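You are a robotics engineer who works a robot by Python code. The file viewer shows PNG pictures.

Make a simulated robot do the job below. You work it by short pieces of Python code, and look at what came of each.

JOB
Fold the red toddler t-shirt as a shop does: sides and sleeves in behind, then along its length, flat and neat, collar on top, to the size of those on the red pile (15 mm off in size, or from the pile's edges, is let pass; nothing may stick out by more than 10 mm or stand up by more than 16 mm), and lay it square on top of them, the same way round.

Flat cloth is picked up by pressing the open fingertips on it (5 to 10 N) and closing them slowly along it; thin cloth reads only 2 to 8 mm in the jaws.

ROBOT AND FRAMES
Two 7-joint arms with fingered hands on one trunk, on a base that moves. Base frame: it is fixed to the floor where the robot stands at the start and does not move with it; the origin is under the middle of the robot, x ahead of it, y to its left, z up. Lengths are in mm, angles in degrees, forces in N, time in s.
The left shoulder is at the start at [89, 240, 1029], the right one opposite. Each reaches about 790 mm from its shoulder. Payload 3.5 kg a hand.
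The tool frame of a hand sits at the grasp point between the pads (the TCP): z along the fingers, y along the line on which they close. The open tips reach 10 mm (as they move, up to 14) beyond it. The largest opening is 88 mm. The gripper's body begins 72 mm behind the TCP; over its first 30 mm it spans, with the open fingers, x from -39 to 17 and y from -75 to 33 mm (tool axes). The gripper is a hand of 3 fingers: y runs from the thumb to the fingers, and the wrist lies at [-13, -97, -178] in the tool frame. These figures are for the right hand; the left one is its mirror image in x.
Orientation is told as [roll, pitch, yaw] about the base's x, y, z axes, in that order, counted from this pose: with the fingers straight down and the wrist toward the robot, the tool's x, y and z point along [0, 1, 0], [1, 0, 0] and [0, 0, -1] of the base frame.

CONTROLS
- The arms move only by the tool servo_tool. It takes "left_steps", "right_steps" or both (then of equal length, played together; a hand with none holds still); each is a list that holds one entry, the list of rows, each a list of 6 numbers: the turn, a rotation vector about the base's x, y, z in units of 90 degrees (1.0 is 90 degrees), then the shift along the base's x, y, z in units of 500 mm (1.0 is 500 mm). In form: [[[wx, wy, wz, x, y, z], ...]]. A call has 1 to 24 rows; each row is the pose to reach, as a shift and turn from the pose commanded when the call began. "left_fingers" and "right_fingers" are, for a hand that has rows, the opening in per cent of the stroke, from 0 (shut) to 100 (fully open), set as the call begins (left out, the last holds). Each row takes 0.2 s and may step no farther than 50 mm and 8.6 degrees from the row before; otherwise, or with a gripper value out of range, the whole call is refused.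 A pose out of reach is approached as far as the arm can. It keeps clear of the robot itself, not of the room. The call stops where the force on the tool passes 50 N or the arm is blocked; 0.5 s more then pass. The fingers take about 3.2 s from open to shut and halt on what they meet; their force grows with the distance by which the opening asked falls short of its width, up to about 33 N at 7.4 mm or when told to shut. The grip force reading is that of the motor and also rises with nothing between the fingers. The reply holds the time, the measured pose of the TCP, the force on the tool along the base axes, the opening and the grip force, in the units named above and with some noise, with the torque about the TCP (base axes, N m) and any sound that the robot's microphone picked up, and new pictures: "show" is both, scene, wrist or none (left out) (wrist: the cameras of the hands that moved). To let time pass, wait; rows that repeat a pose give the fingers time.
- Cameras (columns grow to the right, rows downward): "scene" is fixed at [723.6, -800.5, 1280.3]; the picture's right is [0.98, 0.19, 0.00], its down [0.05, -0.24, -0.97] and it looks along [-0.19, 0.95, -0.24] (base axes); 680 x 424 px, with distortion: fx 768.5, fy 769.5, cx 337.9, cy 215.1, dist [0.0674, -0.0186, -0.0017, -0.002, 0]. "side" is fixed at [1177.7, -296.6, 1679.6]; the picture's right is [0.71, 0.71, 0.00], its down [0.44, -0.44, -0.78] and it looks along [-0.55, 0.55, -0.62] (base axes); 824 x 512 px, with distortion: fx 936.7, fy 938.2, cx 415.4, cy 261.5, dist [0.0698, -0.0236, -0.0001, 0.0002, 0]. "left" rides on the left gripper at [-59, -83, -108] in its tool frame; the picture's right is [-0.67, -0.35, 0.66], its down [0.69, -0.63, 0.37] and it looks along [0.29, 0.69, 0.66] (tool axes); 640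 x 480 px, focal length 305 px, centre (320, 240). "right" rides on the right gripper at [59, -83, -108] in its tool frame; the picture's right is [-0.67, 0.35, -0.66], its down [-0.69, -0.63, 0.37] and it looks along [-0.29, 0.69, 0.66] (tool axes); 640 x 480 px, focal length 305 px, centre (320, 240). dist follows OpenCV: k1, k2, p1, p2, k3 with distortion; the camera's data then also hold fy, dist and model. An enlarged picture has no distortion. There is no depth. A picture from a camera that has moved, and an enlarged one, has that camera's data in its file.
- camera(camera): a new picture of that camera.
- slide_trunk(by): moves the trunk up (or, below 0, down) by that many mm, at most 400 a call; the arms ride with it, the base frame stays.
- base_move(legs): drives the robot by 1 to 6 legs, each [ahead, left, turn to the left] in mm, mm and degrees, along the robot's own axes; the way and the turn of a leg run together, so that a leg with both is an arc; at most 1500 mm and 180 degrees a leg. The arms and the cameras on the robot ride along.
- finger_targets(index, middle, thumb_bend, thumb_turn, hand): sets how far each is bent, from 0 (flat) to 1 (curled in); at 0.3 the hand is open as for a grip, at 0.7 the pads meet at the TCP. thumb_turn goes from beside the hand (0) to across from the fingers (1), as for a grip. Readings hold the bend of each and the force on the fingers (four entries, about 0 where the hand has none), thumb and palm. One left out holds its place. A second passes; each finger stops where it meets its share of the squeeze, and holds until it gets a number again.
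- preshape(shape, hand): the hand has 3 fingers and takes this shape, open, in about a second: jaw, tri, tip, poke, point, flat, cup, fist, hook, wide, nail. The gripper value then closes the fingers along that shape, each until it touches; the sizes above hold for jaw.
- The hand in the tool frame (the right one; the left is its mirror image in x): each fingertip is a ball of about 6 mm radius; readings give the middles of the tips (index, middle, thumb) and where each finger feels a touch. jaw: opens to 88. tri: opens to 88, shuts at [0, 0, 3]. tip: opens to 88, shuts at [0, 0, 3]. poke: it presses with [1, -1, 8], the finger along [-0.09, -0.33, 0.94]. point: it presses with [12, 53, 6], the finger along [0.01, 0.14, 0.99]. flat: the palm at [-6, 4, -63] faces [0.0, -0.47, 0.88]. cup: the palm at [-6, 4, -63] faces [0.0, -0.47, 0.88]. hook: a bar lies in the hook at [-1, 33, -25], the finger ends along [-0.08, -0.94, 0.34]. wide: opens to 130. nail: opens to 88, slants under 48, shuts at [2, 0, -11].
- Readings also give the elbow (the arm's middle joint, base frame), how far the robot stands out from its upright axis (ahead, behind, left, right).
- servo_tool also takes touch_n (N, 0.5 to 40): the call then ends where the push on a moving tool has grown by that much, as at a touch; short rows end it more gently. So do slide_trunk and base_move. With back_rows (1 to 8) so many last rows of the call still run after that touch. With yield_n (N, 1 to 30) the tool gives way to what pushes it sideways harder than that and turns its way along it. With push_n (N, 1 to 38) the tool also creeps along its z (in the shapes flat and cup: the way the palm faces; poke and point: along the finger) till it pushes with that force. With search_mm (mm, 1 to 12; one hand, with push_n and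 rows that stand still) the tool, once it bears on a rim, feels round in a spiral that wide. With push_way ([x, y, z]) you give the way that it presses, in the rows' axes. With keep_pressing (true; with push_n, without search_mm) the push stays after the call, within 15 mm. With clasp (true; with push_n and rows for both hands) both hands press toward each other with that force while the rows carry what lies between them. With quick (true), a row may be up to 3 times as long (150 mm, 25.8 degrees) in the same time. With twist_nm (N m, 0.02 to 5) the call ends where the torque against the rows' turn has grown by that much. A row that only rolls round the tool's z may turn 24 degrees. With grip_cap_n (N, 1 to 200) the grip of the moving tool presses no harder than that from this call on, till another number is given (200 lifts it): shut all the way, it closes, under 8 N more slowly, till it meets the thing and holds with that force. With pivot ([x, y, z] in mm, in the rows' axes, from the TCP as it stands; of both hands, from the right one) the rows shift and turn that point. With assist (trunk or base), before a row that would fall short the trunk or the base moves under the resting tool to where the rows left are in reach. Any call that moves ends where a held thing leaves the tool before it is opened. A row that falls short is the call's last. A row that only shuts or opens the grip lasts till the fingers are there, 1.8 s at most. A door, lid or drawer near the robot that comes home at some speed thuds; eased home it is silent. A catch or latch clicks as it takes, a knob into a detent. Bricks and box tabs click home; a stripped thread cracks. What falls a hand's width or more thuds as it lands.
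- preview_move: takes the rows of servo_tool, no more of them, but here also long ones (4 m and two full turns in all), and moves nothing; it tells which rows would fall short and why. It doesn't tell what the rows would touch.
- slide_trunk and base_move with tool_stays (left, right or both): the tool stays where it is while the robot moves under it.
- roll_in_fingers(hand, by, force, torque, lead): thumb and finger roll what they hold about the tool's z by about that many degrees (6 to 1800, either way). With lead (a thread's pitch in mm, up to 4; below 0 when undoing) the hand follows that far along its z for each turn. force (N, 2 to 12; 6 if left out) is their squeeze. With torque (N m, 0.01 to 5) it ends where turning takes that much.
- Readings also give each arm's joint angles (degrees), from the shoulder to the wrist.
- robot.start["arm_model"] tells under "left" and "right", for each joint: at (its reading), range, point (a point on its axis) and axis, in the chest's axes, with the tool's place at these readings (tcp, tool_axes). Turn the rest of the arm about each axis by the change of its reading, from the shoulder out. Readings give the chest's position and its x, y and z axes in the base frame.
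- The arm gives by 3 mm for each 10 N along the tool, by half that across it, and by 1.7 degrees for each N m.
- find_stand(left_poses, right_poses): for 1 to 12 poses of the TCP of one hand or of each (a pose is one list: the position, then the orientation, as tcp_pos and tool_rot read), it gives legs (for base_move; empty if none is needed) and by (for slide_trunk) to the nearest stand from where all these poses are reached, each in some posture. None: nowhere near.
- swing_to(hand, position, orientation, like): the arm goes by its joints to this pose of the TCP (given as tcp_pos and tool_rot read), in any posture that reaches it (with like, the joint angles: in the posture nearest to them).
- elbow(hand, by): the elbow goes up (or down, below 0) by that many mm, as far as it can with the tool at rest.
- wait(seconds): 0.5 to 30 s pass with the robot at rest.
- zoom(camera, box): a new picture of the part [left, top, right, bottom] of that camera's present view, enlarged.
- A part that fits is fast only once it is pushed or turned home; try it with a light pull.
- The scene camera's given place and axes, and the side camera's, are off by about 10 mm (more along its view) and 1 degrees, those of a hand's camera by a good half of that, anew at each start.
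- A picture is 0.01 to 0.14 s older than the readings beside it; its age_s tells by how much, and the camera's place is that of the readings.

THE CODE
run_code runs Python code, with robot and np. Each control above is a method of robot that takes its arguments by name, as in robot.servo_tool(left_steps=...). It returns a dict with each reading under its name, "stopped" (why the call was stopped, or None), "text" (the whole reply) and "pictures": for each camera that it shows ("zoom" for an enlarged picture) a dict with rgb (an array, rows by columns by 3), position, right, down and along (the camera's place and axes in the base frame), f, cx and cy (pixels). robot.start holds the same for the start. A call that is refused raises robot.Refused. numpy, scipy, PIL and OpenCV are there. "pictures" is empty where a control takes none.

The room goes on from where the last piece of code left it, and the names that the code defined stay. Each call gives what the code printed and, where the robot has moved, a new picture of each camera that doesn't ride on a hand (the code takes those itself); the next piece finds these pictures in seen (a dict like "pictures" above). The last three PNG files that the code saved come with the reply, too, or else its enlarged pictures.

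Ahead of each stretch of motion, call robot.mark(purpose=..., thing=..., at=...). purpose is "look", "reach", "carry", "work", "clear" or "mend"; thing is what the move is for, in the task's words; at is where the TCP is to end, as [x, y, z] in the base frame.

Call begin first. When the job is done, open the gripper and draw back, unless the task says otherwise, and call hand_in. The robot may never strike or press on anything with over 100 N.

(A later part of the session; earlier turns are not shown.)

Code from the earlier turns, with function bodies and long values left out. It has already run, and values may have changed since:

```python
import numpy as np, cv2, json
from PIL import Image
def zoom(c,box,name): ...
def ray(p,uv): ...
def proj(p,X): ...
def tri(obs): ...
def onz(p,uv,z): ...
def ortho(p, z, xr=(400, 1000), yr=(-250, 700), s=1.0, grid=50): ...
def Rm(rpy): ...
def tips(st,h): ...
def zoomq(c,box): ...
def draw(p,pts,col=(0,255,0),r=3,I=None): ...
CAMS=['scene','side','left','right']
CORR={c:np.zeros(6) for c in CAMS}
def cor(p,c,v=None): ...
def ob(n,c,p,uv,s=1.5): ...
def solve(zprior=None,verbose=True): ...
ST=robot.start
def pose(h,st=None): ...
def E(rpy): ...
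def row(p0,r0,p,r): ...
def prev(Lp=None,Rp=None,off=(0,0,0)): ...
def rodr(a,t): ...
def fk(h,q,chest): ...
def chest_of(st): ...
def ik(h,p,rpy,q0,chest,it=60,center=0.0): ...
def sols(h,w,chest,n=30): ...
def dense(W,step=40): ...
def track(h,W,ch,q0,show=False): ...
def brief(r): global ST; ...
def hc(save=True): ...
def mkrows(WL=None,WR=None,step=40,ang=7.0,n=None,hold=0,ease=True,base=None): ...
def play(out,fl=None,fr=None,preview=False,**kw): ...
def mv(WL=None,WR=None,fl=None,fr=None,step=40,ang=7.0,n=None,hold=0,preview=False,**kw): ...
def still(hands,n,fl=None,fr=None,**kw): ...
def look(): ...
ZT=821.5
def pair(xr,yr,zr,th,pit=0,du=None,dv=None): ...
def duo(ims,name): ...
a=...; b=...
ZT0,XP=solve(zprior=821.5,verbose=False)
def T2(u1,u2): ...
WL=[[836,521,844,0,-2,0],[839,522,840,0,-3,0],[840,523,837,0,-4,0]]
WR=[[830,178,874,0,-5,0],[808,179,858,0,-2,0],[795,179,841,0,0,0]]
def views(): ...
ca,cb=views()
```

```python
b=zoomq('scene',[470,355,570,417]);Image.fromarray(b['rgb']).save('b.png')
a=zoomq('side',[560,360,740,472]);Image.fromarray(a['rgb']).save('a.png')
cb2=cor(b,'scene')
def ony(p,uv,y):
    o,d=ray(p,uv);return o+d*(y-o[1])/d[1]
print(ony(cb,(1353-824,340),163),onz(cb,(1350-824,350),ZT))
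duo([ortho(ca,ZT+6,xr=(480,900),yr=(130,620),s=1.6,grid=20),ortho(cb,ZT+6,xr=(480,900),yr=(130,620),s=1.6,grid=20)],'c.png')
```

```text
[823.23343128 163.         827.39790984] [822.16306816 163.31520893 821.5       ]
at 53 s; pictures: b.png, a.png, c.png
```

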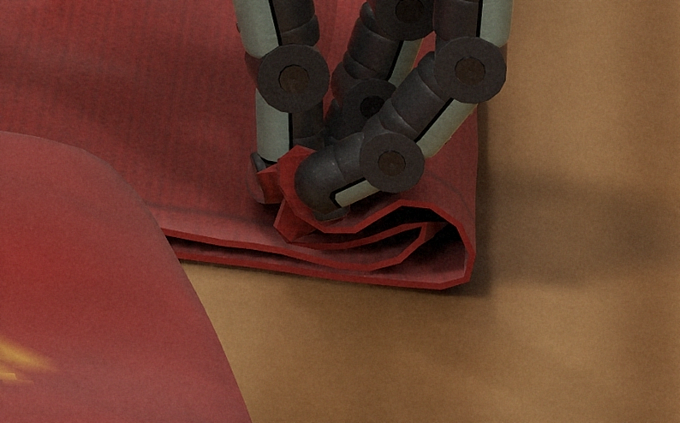

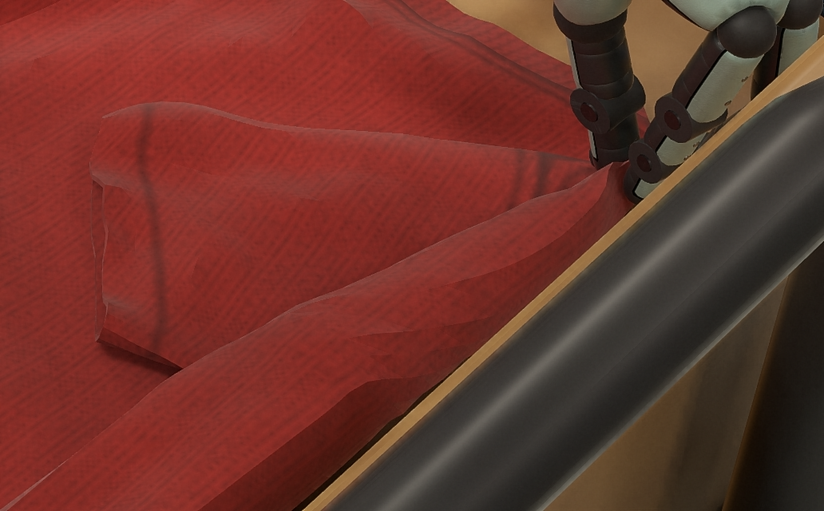

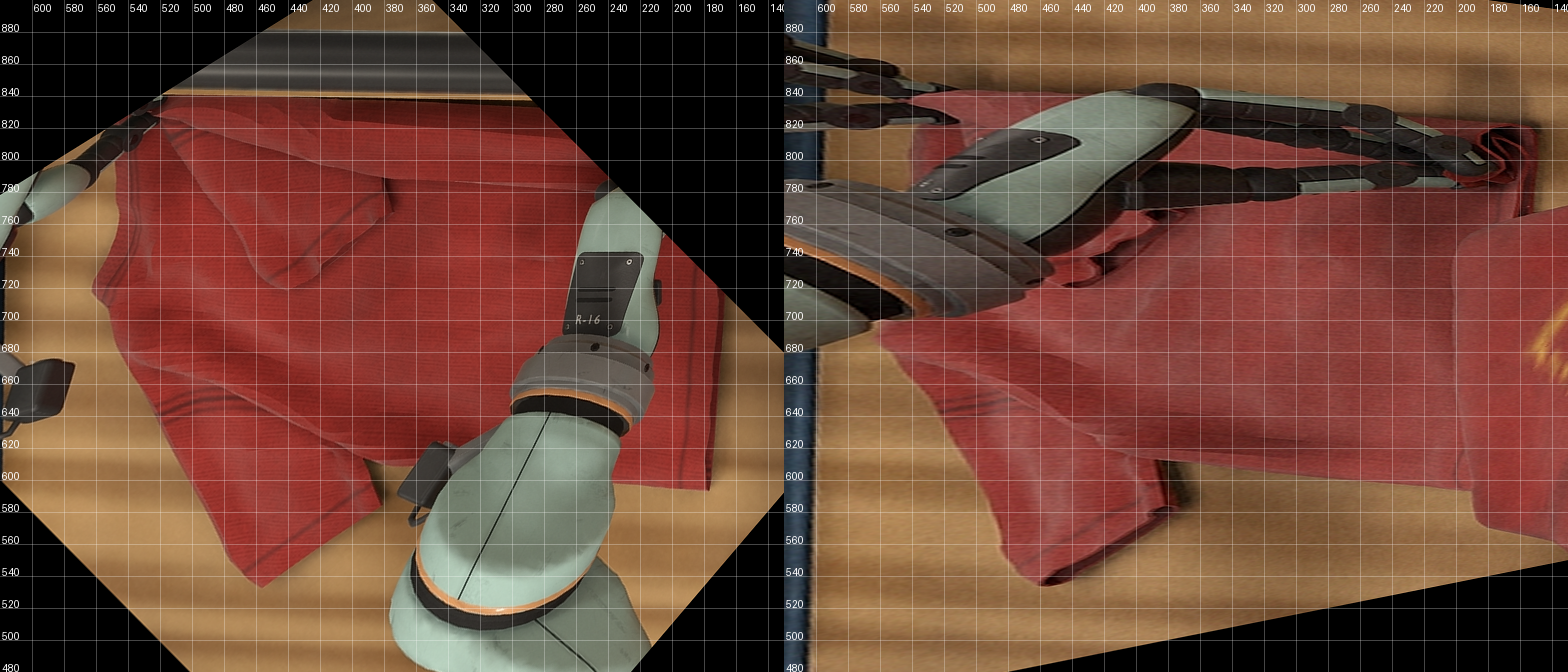

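```python
robot.mark(purpose='clear',thing='red toddler t-shirt',at=[760,179,900])
l0=np.concatenate(pose('left'));r0=np.concatenate(pose('right'))
BL=[l0+[-0.5*k,0,0,0,0,0] for k in range(1,7)];BR=[r0+[-2.5*k,0,-0.3*k,0,0,0] for k in range(1,7)]
BL+=[BL[-1]+d for d in np.array([[-1,0,8,0,0,0],[-3,0,22,0,0,0],[-10,0,42,0,0,0],[-25,0,62,0,1,0],[-40,0,75,0,2,0],[-48,0,80,0,3,0]])]
BR+=[BR[-1]+d for d in np.array([[-1,0,8,0,0,0],[-3,0,22,0,0,0],[-10,0,42,0,0,0],[-25,0,62,0,0,0],[-40,0,75,0,0,0],[-48,0,80,0,0,0]])]
r=play({'left':np.array(BL),'right':np.array(BR)},fl=33,fr=33)
Q=look();ca,cb=views()
```

```text
t 55.6 stopped: None
left [786.9, 523.6, 917.8] [-0.2, -0.8, 0.2] F [0.7, -1.3, 0.6] w 28.8 g 0.0 ff [0.1, 0.0, 0.0, 0.0, 0.0, 0.0] q [ 57.  37. -42.  67.  58. -72.  55.]
right [731.0, 179.0, 920.2] [-0.4, 0.0, -0.2] F [1.2, 0.2, 1.4] w 29.8 g 0.1 ff [0.1, 0.0, 0.1, 0.0, 0.0, 0.1] q [ 57.  32. -48.  82.  56. -87.  78.]
  > left joints allow a turn about the tool's z of: [60.0, -70.0]
  > right joints allow a turn about the tool's z of: [90.0, -90.0]
at 56 s; pictures: scene, side, tips.png, hands.png, a.png
```

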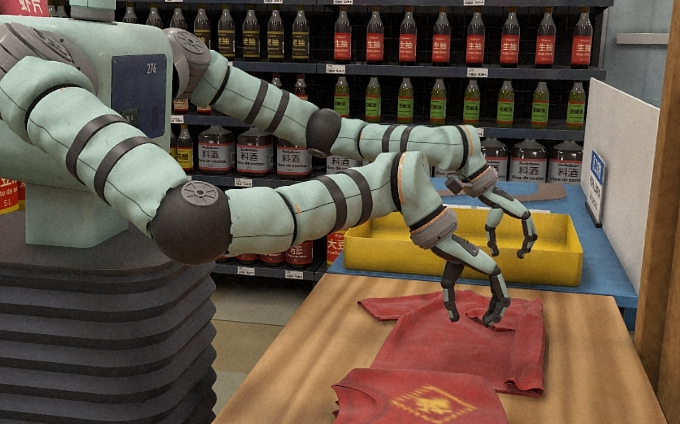

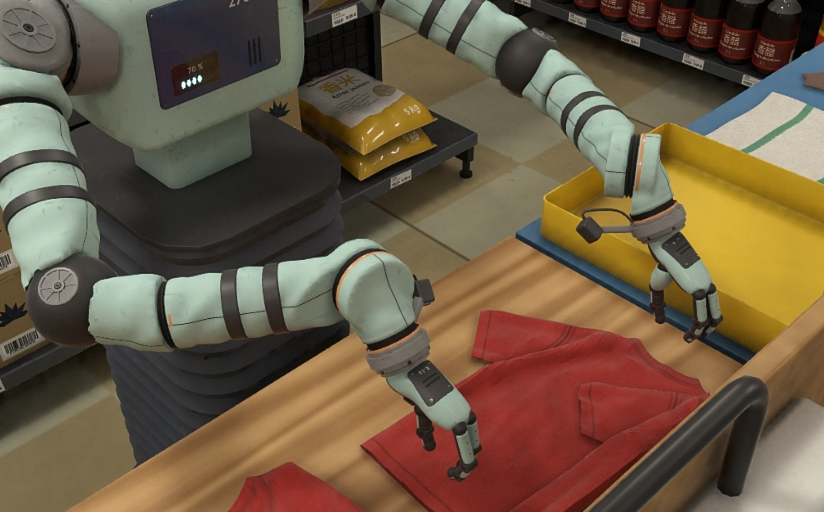

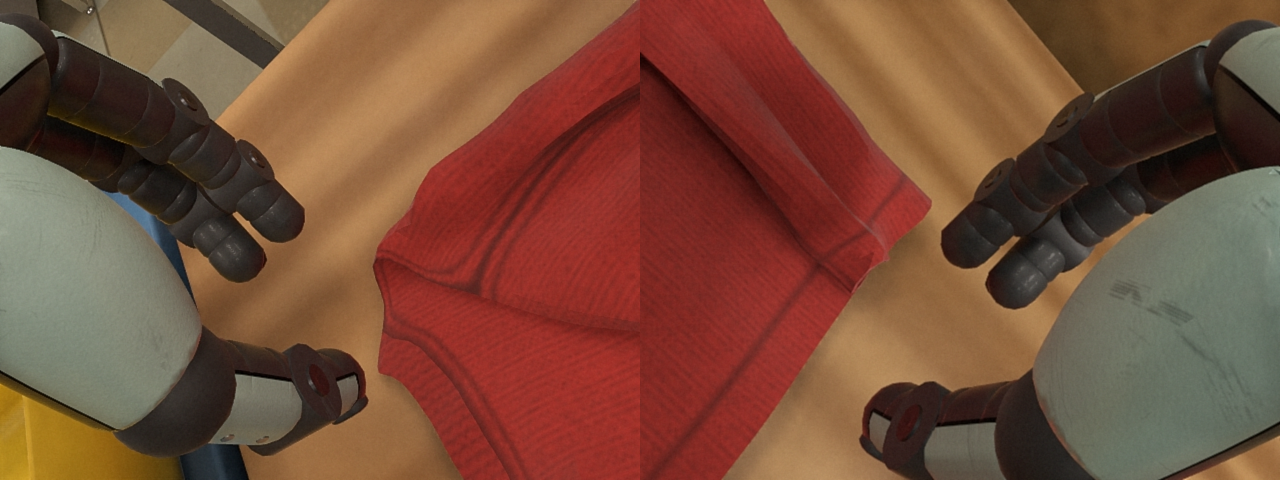

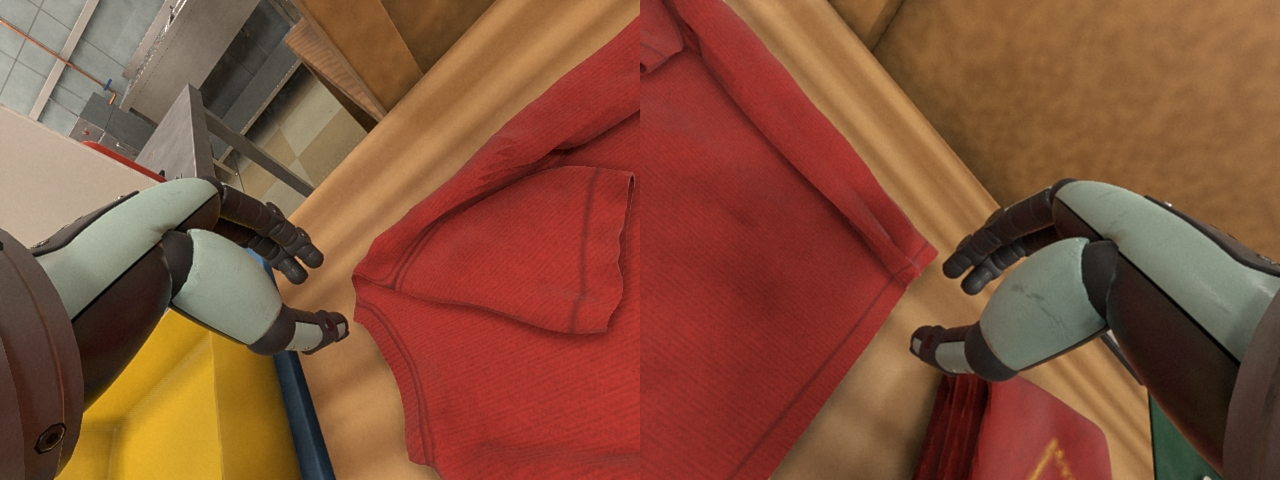

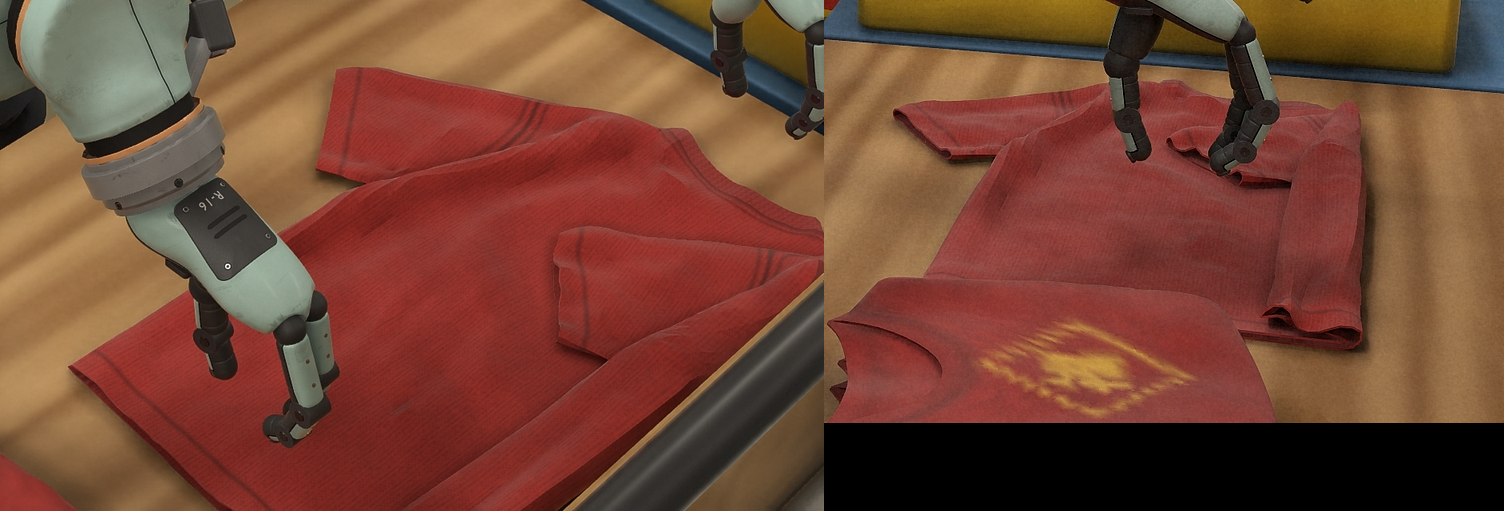

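```python
cl=cor(Q['left'],'left');cr=cor(Q['right'],'right')
duo([ortho(cl,ZT+10,xr=(640,900),yr=(300,600),s=2.4,grid=20),ortho(cr,ZT+10,xr=(640,900),yr=(130,430),s=2.4,grid=20)],'c.png')
b=zoomq('scene',[455,285,575,410]);a=zoomq('left',[340,20,640,340])
duo([b['rgb'],a['rgb']],'b.png')
a=zoomq('right',[0,0,320,300]);Image.fromarray(a['rgb']).save('a.png')
```

```text
at 56 s; pictures: c.png, b.png, a.png
```

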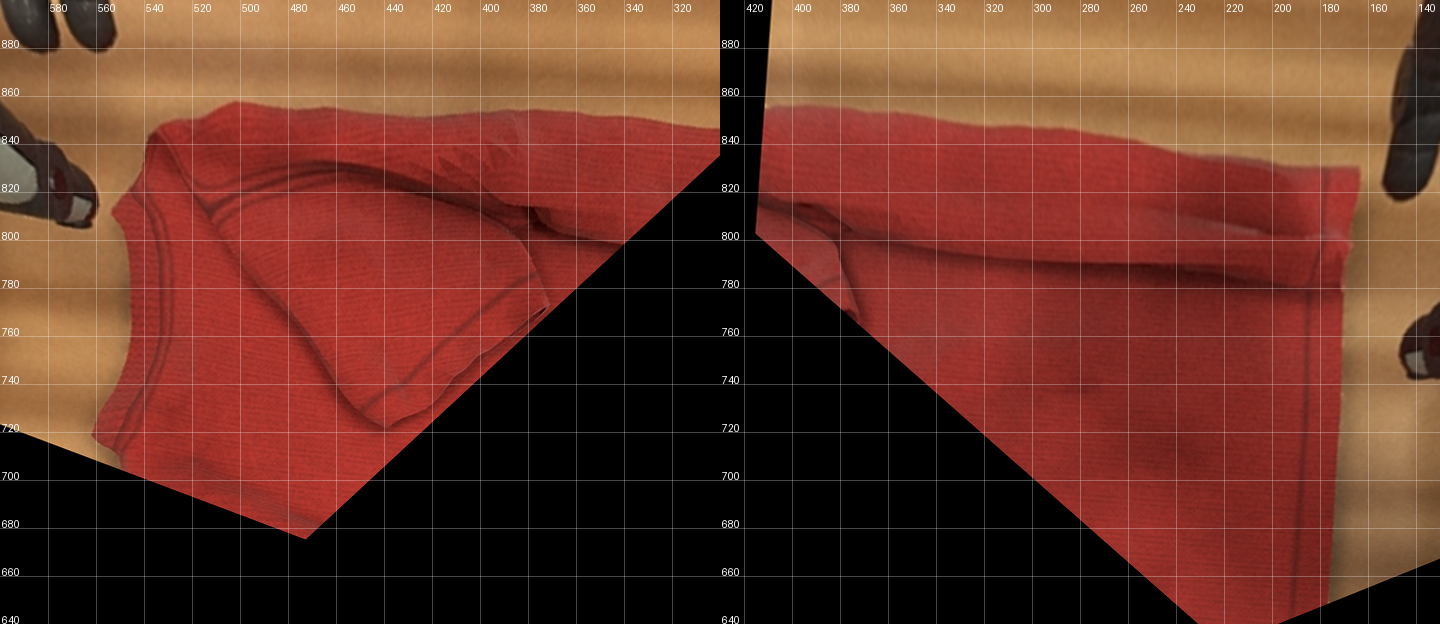

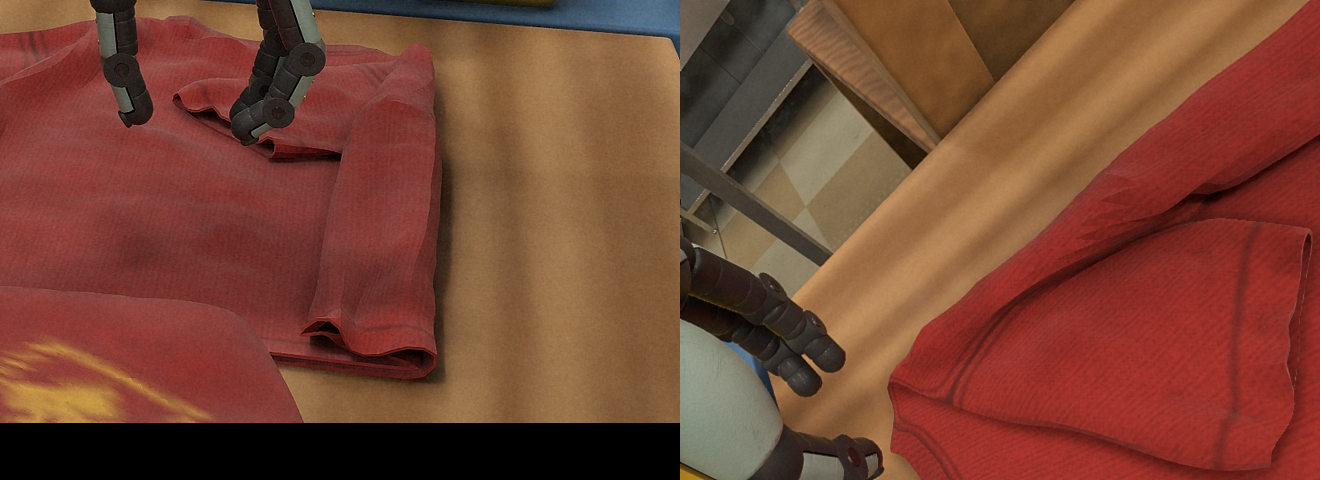

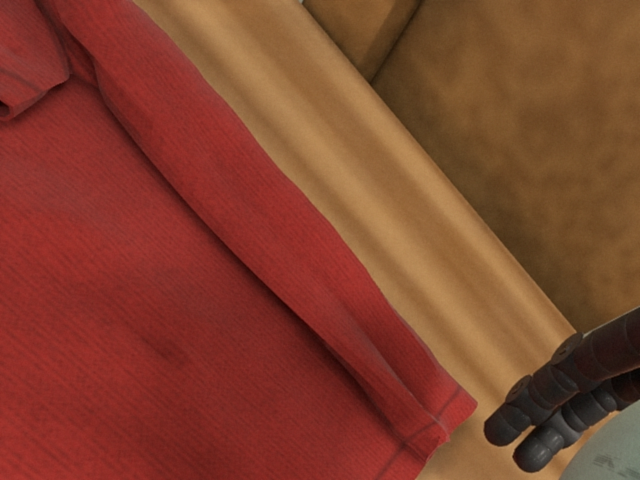

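```python
WL=[[770,430,880,0,0,-40],[763,404,850,0,0,-53],[763,404,837.5,0,0,-53]]
mv(WL,None,step=24,preview=True)
a=track('left',[np.concatenate(pose('left'))]+WL+[[728,418,850,0,0,-53]],chest_of(ST),ST['left_joint angles']);print(a[:2],a[2][-1].round())
if a[0]<2:
    robot.mark(purpose='mend',thing='red toddler t-shirt, folded sleeve',at=WL[-1][:3])
    r=mv(WL,None,step=24);print(r['left_fingertips'])
    Q=look();ca,cb=views()
```

```text
every row is in reach
left fingertips at the last pose, as now bent (base frame): [[771.0, 385.0, 835.0], [783.0, 392.0, 834.0], [750.0, 421.0, 835.0]]
(0, 33) [ 54.  29. -43.  59.  88. -62. -13.]
t 58.6 stopped: None
left [763.0, 404.5, 838.1] [-0.1, 0.0, -53.0] F [-0.8, -1.3, 0.8] w 28.8 g 0.1 ff [0.0, 0.0, 0.0, 0.0, 0.0, 0.0] q [ 61.  20. -41.  38.  90. -60. -26.]
right [730.9, 178.7, 920.2] [-0.3, 0.1, -0.1] F [1.4, 0.6, 1.3] w 29.8 g 0.0 ff [0.0, 0.0, 0.0, 0.1, 0.0, 0.1] q [ 57.  32. -48.  82.  56. -87.  78.]
  > left joints allow a turn about the tool's z of: [10.0, -100.0]
[[-4.9, 20.0, 2.6], [8.8, 21.0, 5.3], [-0.3, -20.8, 2.8]]
at 59 s; pictures: scene, side, tips.png, hands.png, a.png
```

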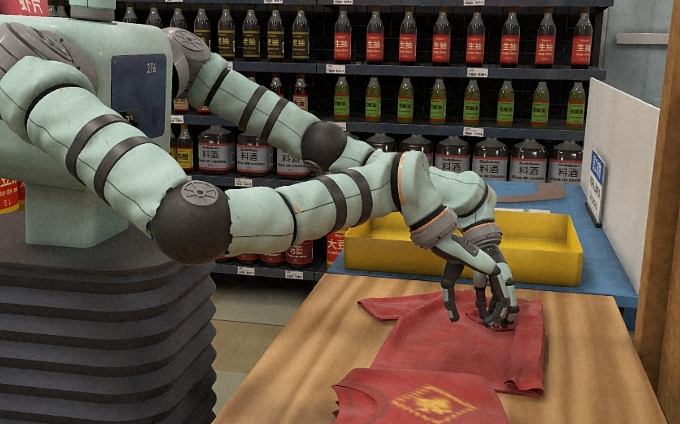

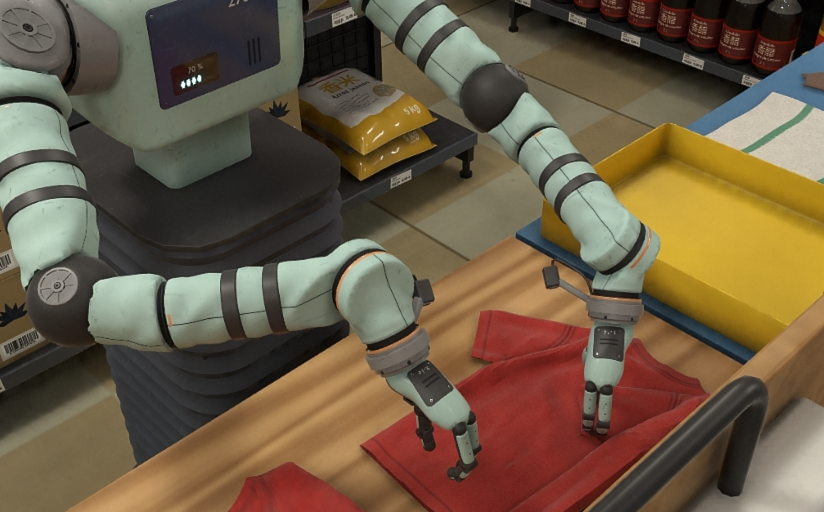

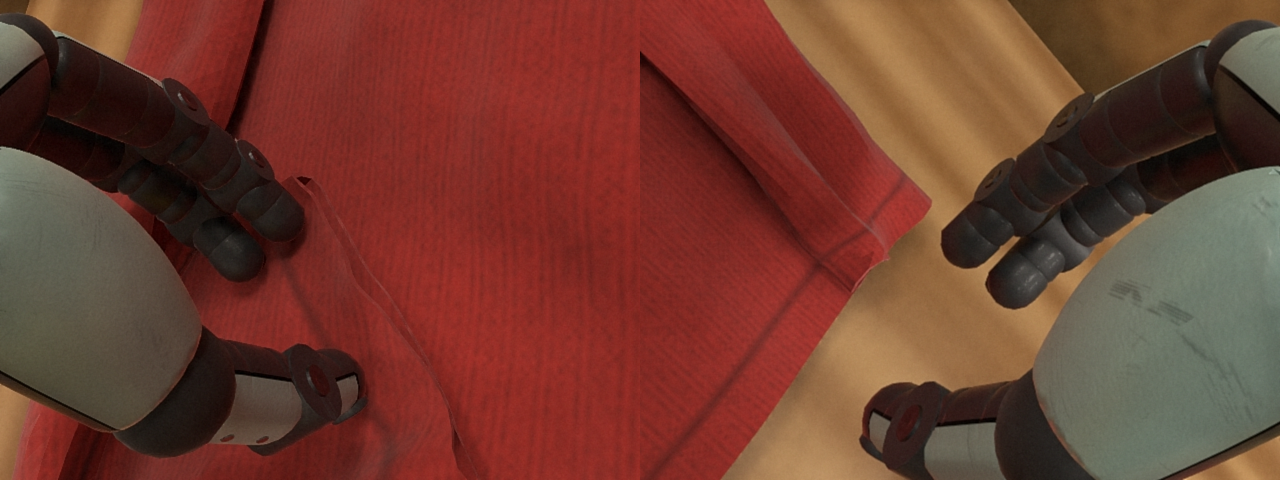

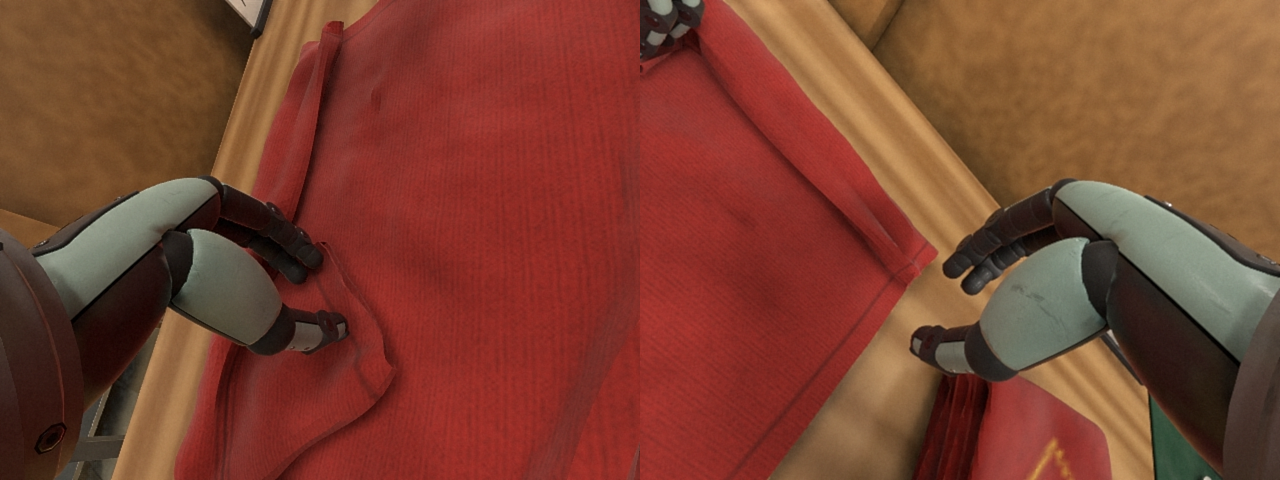

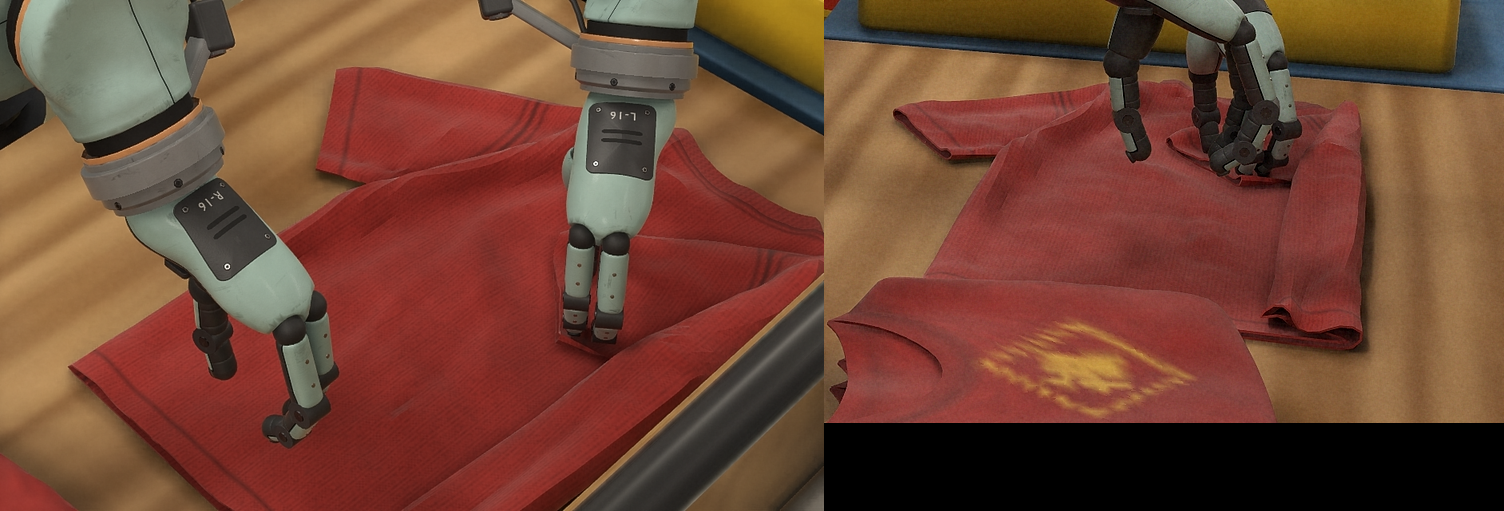

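```python
r=robot.servo_tool(left_steps=[[[0,0,0,0,0,-1.7/500]]*6],left_fingers=0,grip_cap_n=12);brief(r);print(r['left_fingertips'])
Q=look();ca,cb=views()
```

```text
t 60.3 stopped: None
left [763.0, 403.9, 837.2] [-0.2, 0.0, -53.0] F [-1.4, -0.8, 2.0] w 0.0 g 10.8 ff [0.0, 0.0, 0.0, 0.0, 0.1, 0.0] q [ 61.  19. -41.  38.  91. -59. -27.]
right [730.9, 178.7, 920.2] [-0.3, 0.1, -0.1] F [1.4, 0.5, 1.4] w 29.8 g 0.0 ff [0.0, 0.2, 0.0, 0.0, 0.0, 0.0] q [ 57.  32. -48.  82.  56. -87.  78.]
  > left joints allow a turn about the tool's z of: [10.0, -100.0]
[[-6.0, 4.6, 3.2], [8.6, 2.3, 4.5], [-0.1, -7.8, 4.1]]
at 61 s; pictures: scene, side, tips.png, hands.png, a.png
```

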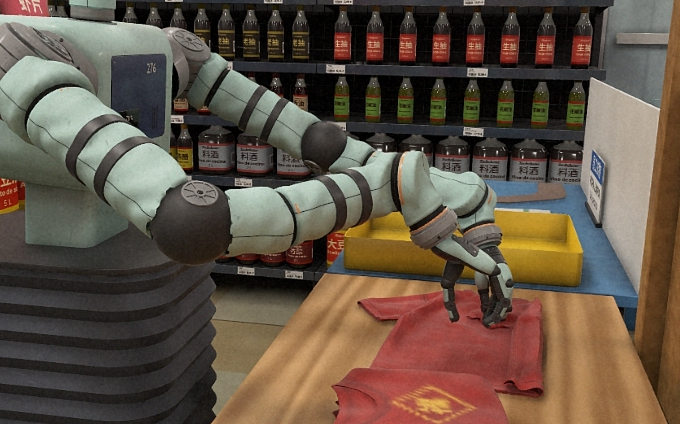

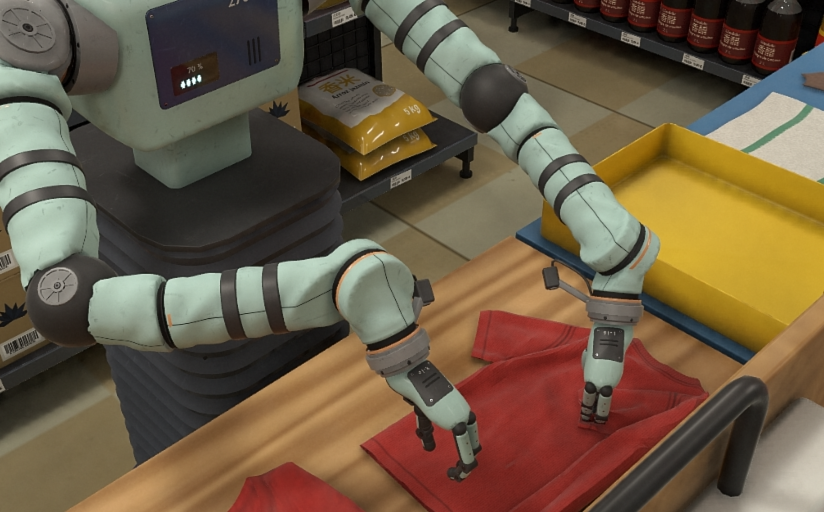

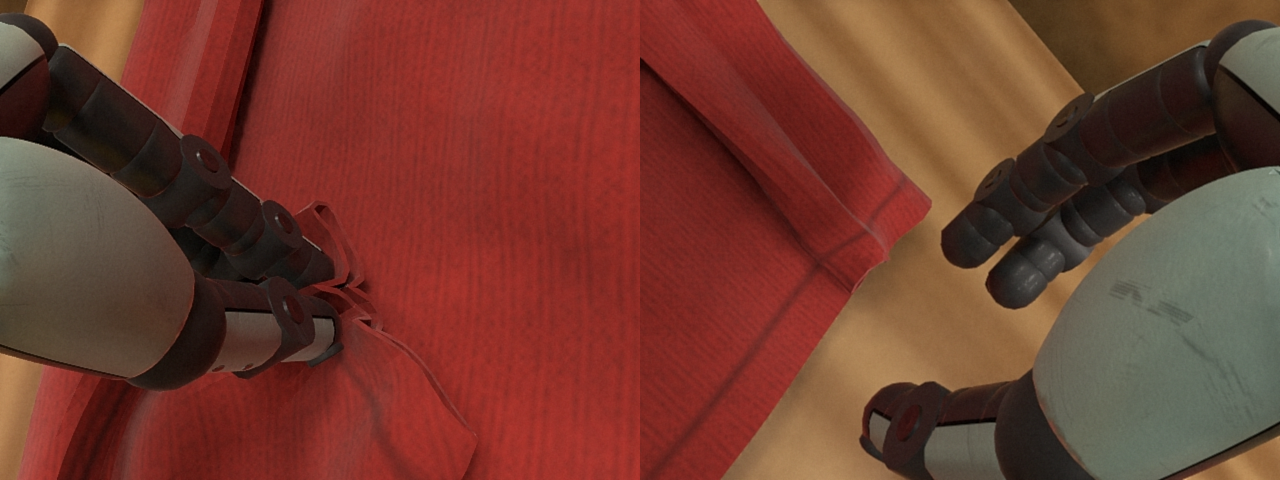

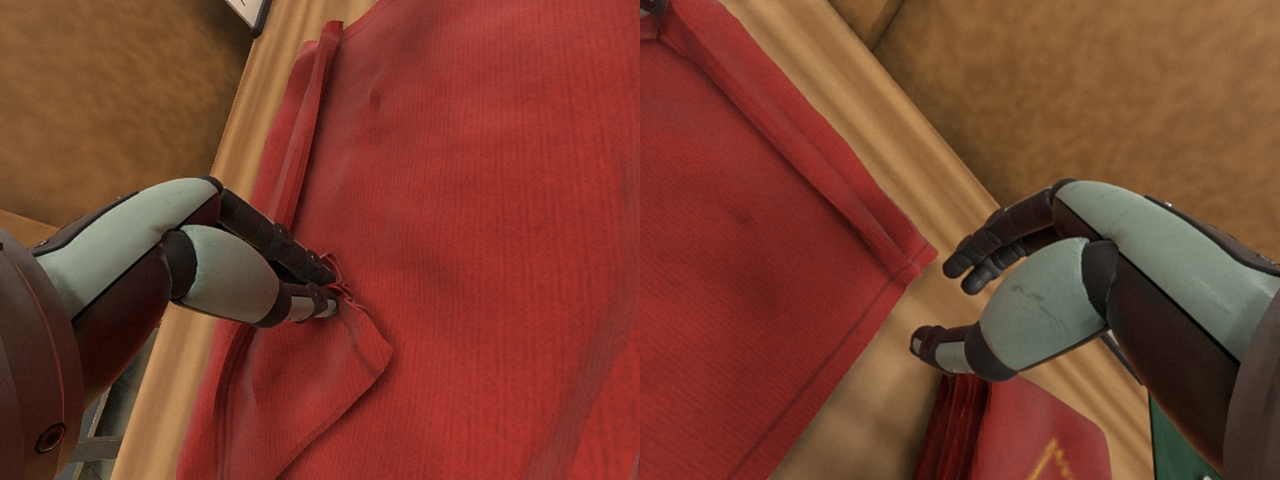

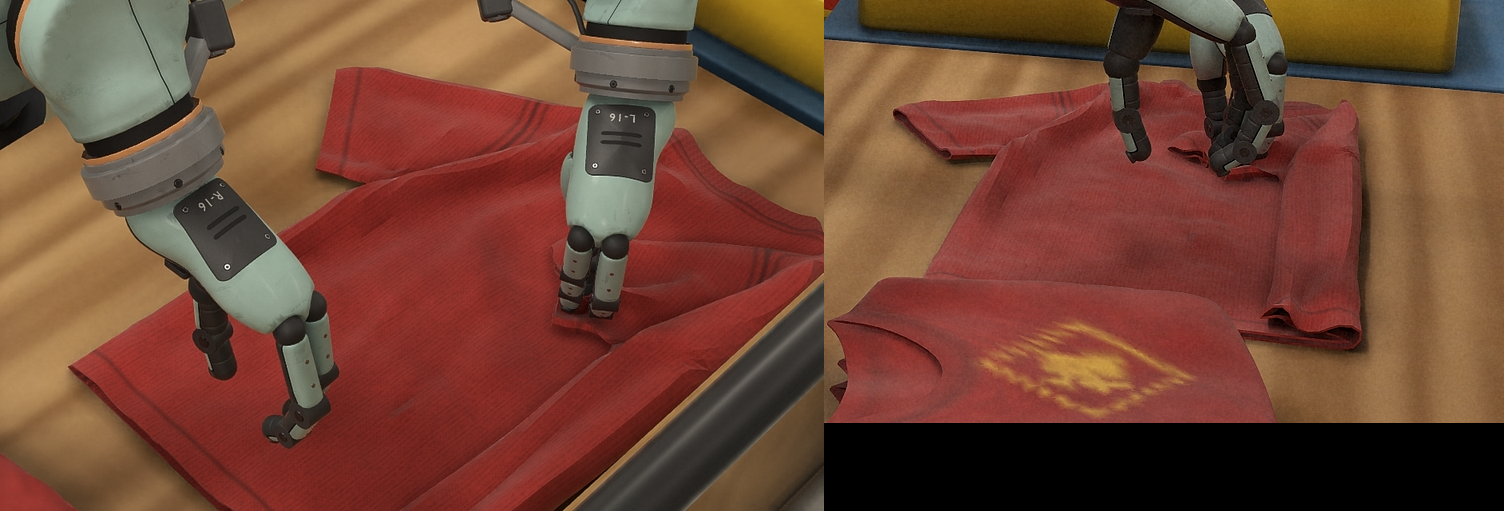

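```python
robot.mark(purpose='mend',thing='red toddler t-shirt, draw the folded sleeve flat',at=[737,412,841])
r=mv([[757,406,847,0,0,-53],[745,410,847,0,0,-53],[737,412,841,0,0,-53]],None,step=9)
Q=look();ca,cb=views()
duo([ortho(ca,ZT+10,xr=(480,900),yr=(130,620),s=1.6,grid=20),ortho(cb,ZT+10,xr=(480,900),yr=(130,620),s=1.6,grid=20)],'c.png')
```

```text
t 62.2 stopped: None
left [736.9, 411.8, 841.2] [0.3, -0.2, -53.0] F [2.1, -0.9, 0.5] w 0.0 g 11.5 ff [0.1, 0.1, 0.1, 0.1, 0.0, 0.0] q [ 55.  26. -43.  55.  86. -60. -16.]
right [731.0, 178.8, 920.1] [-0.4, 0.1, -0.2] F [1.3, 0.4, 1.5] w 29.8 g 0.0 ff [0.0, 0.1, 0.0, 0.0, 0.0, 0.0] q [ 57.  32. -48.  82.  56. -87.  78.]
  > left joints allow a turn about the tool's z of: [20.0, -120.0]
at 62 s; pictures: scene, side, hands.png, a.png, c.png
```

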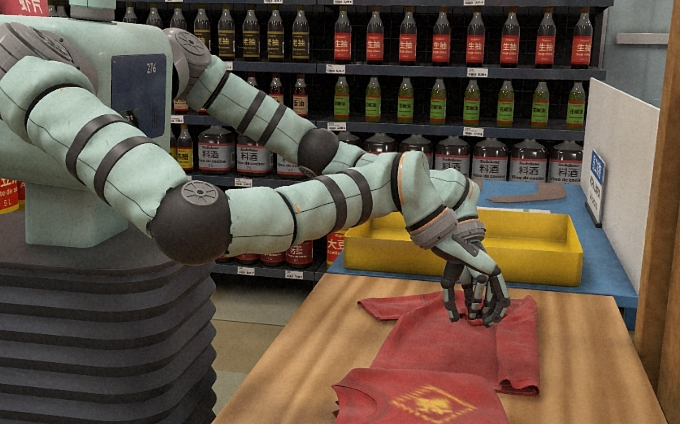

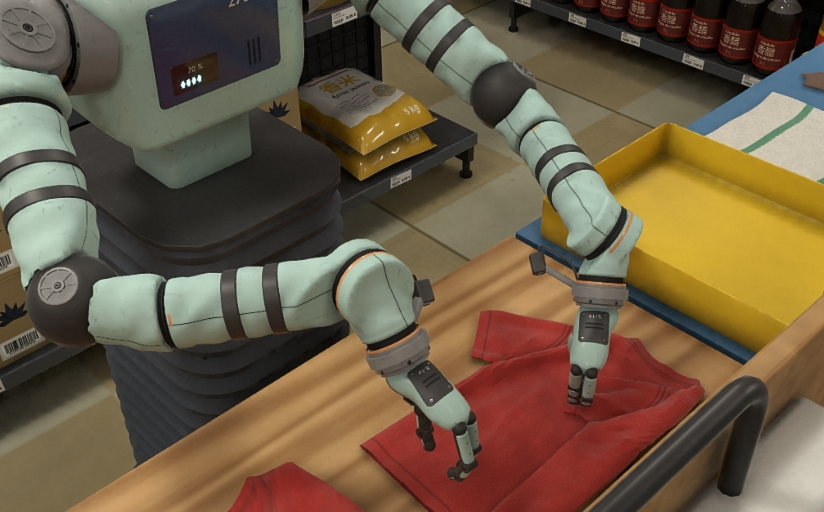

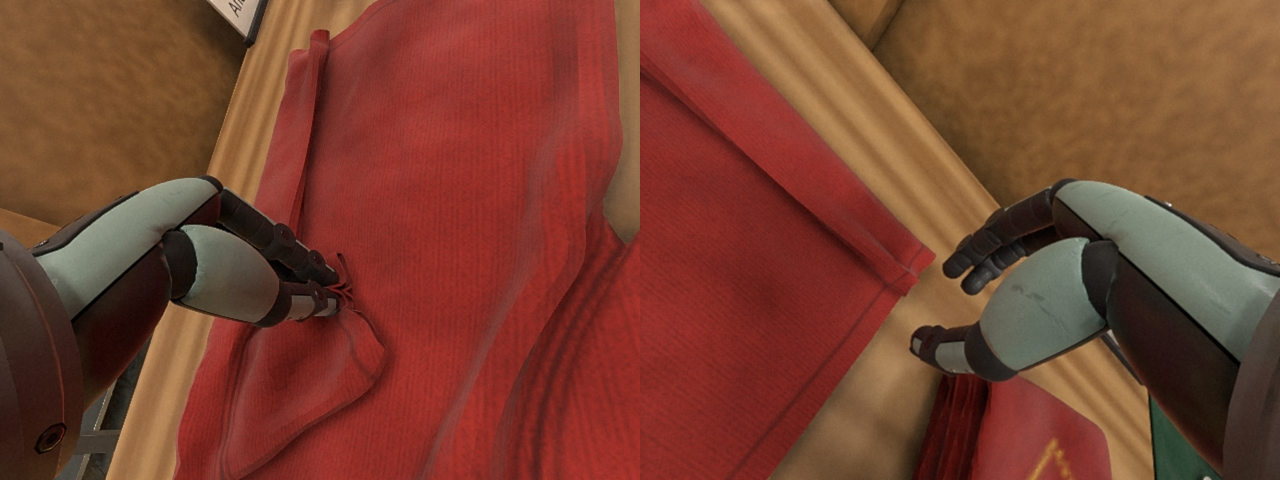

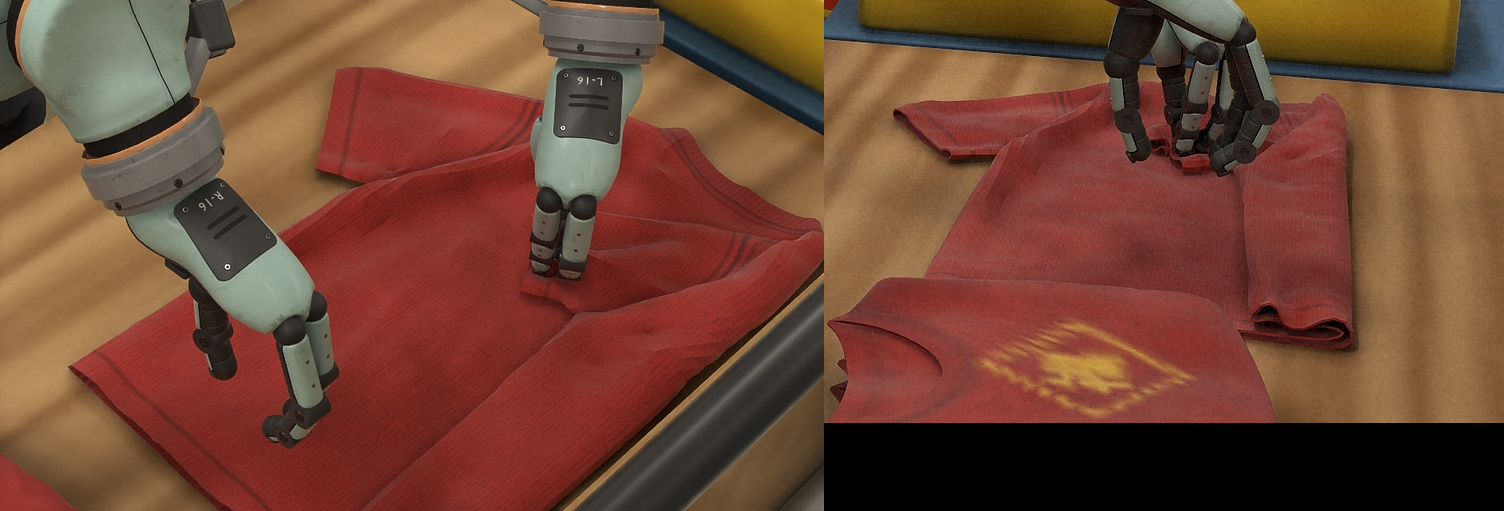

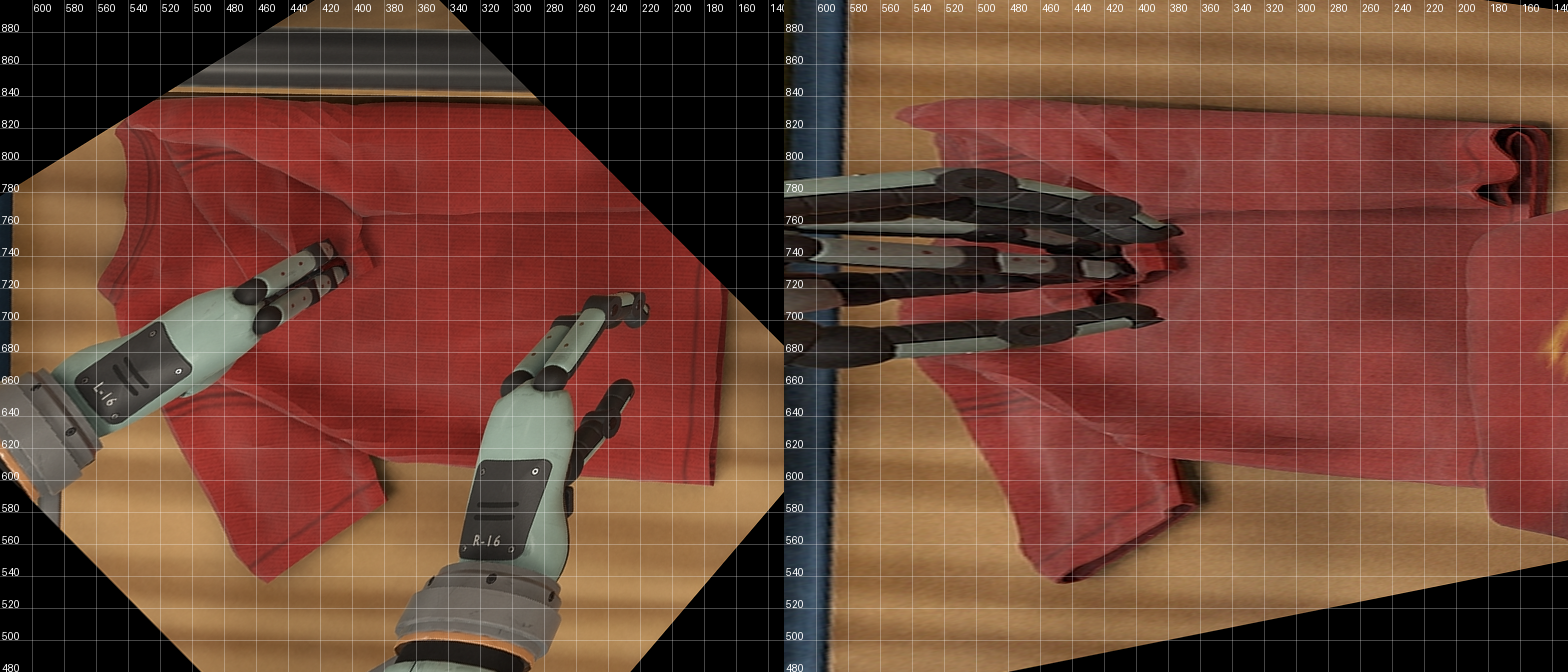

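```python
robot.mark(purpose='clear',thing='red toddler t-shirt, folded sleeve',at=[700,440,900])
l0=np.concatenate(pose('left'));r0=np.concatenate(pose('right'))
BL=[l0+[0.6*k,0,-min(k,3)*0.9,0,0,0] for k in range(1,7)]
BL+=[BL[-1]+d for d in np.array([[0,0,8,0,0,0],[-4,2,24,0,0,0],[-18,6,45,0,0,0],[-45,12,62,0,0,0],[-80,18,72,0,0,0],[-115,22,76,0,0,0],[-140,24,76,0,0,0],[-150,25,76,0,0,0]])]
s=np.clip((np.arange(1,15)-3)/11,0,1);s=s*s*(3-2*s)
BR=[r0+(np.array([625,186,905,0,0,0])-r0)*k for k in s]
r=play({'left':np.array(BL),'right':np.array(BR)},fl=33)
Q=look();ca,cb=views()
duo([ortho(ca,ZT+4,xr=(480,900),yr=(130,620),s=1.6,grid=20),ortho(cb,ZT+4,xr=(480,900),yr=(130,620),s=1.6,grid=20)],'c.png')
```

```text
t 66.1 stopped: None
left [590.7, 437.4, 913.6] [0.3, -0.2, -53.1] F [0.7, -0.4, 0.0] w 29.1 g 0.1 ff [0.0, 0.1, 0.1, 0.1, 0.0, 0.1] q [ 41.  51. -44. 109.  80. -69.  20.]
right [624.6, 186.4, 905.0] [0.1, 0.2, -0.1] F [0.2, 1.2, 0.4] w 29.8 g 0.1 ff [0.0, 0.1, 0.0, 0.0, 0.0, 0.0] q [  45.   37.  -50.  108.   55. -102.   95.]
  > left joints allow a turn about the tool's z of: [250.0, -120.0]
  > right joints allow a turn about the tool's z of: [70.0, -300.0]
at 66 s; pictures: scene, side, hands.png, a.png, c.png
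```

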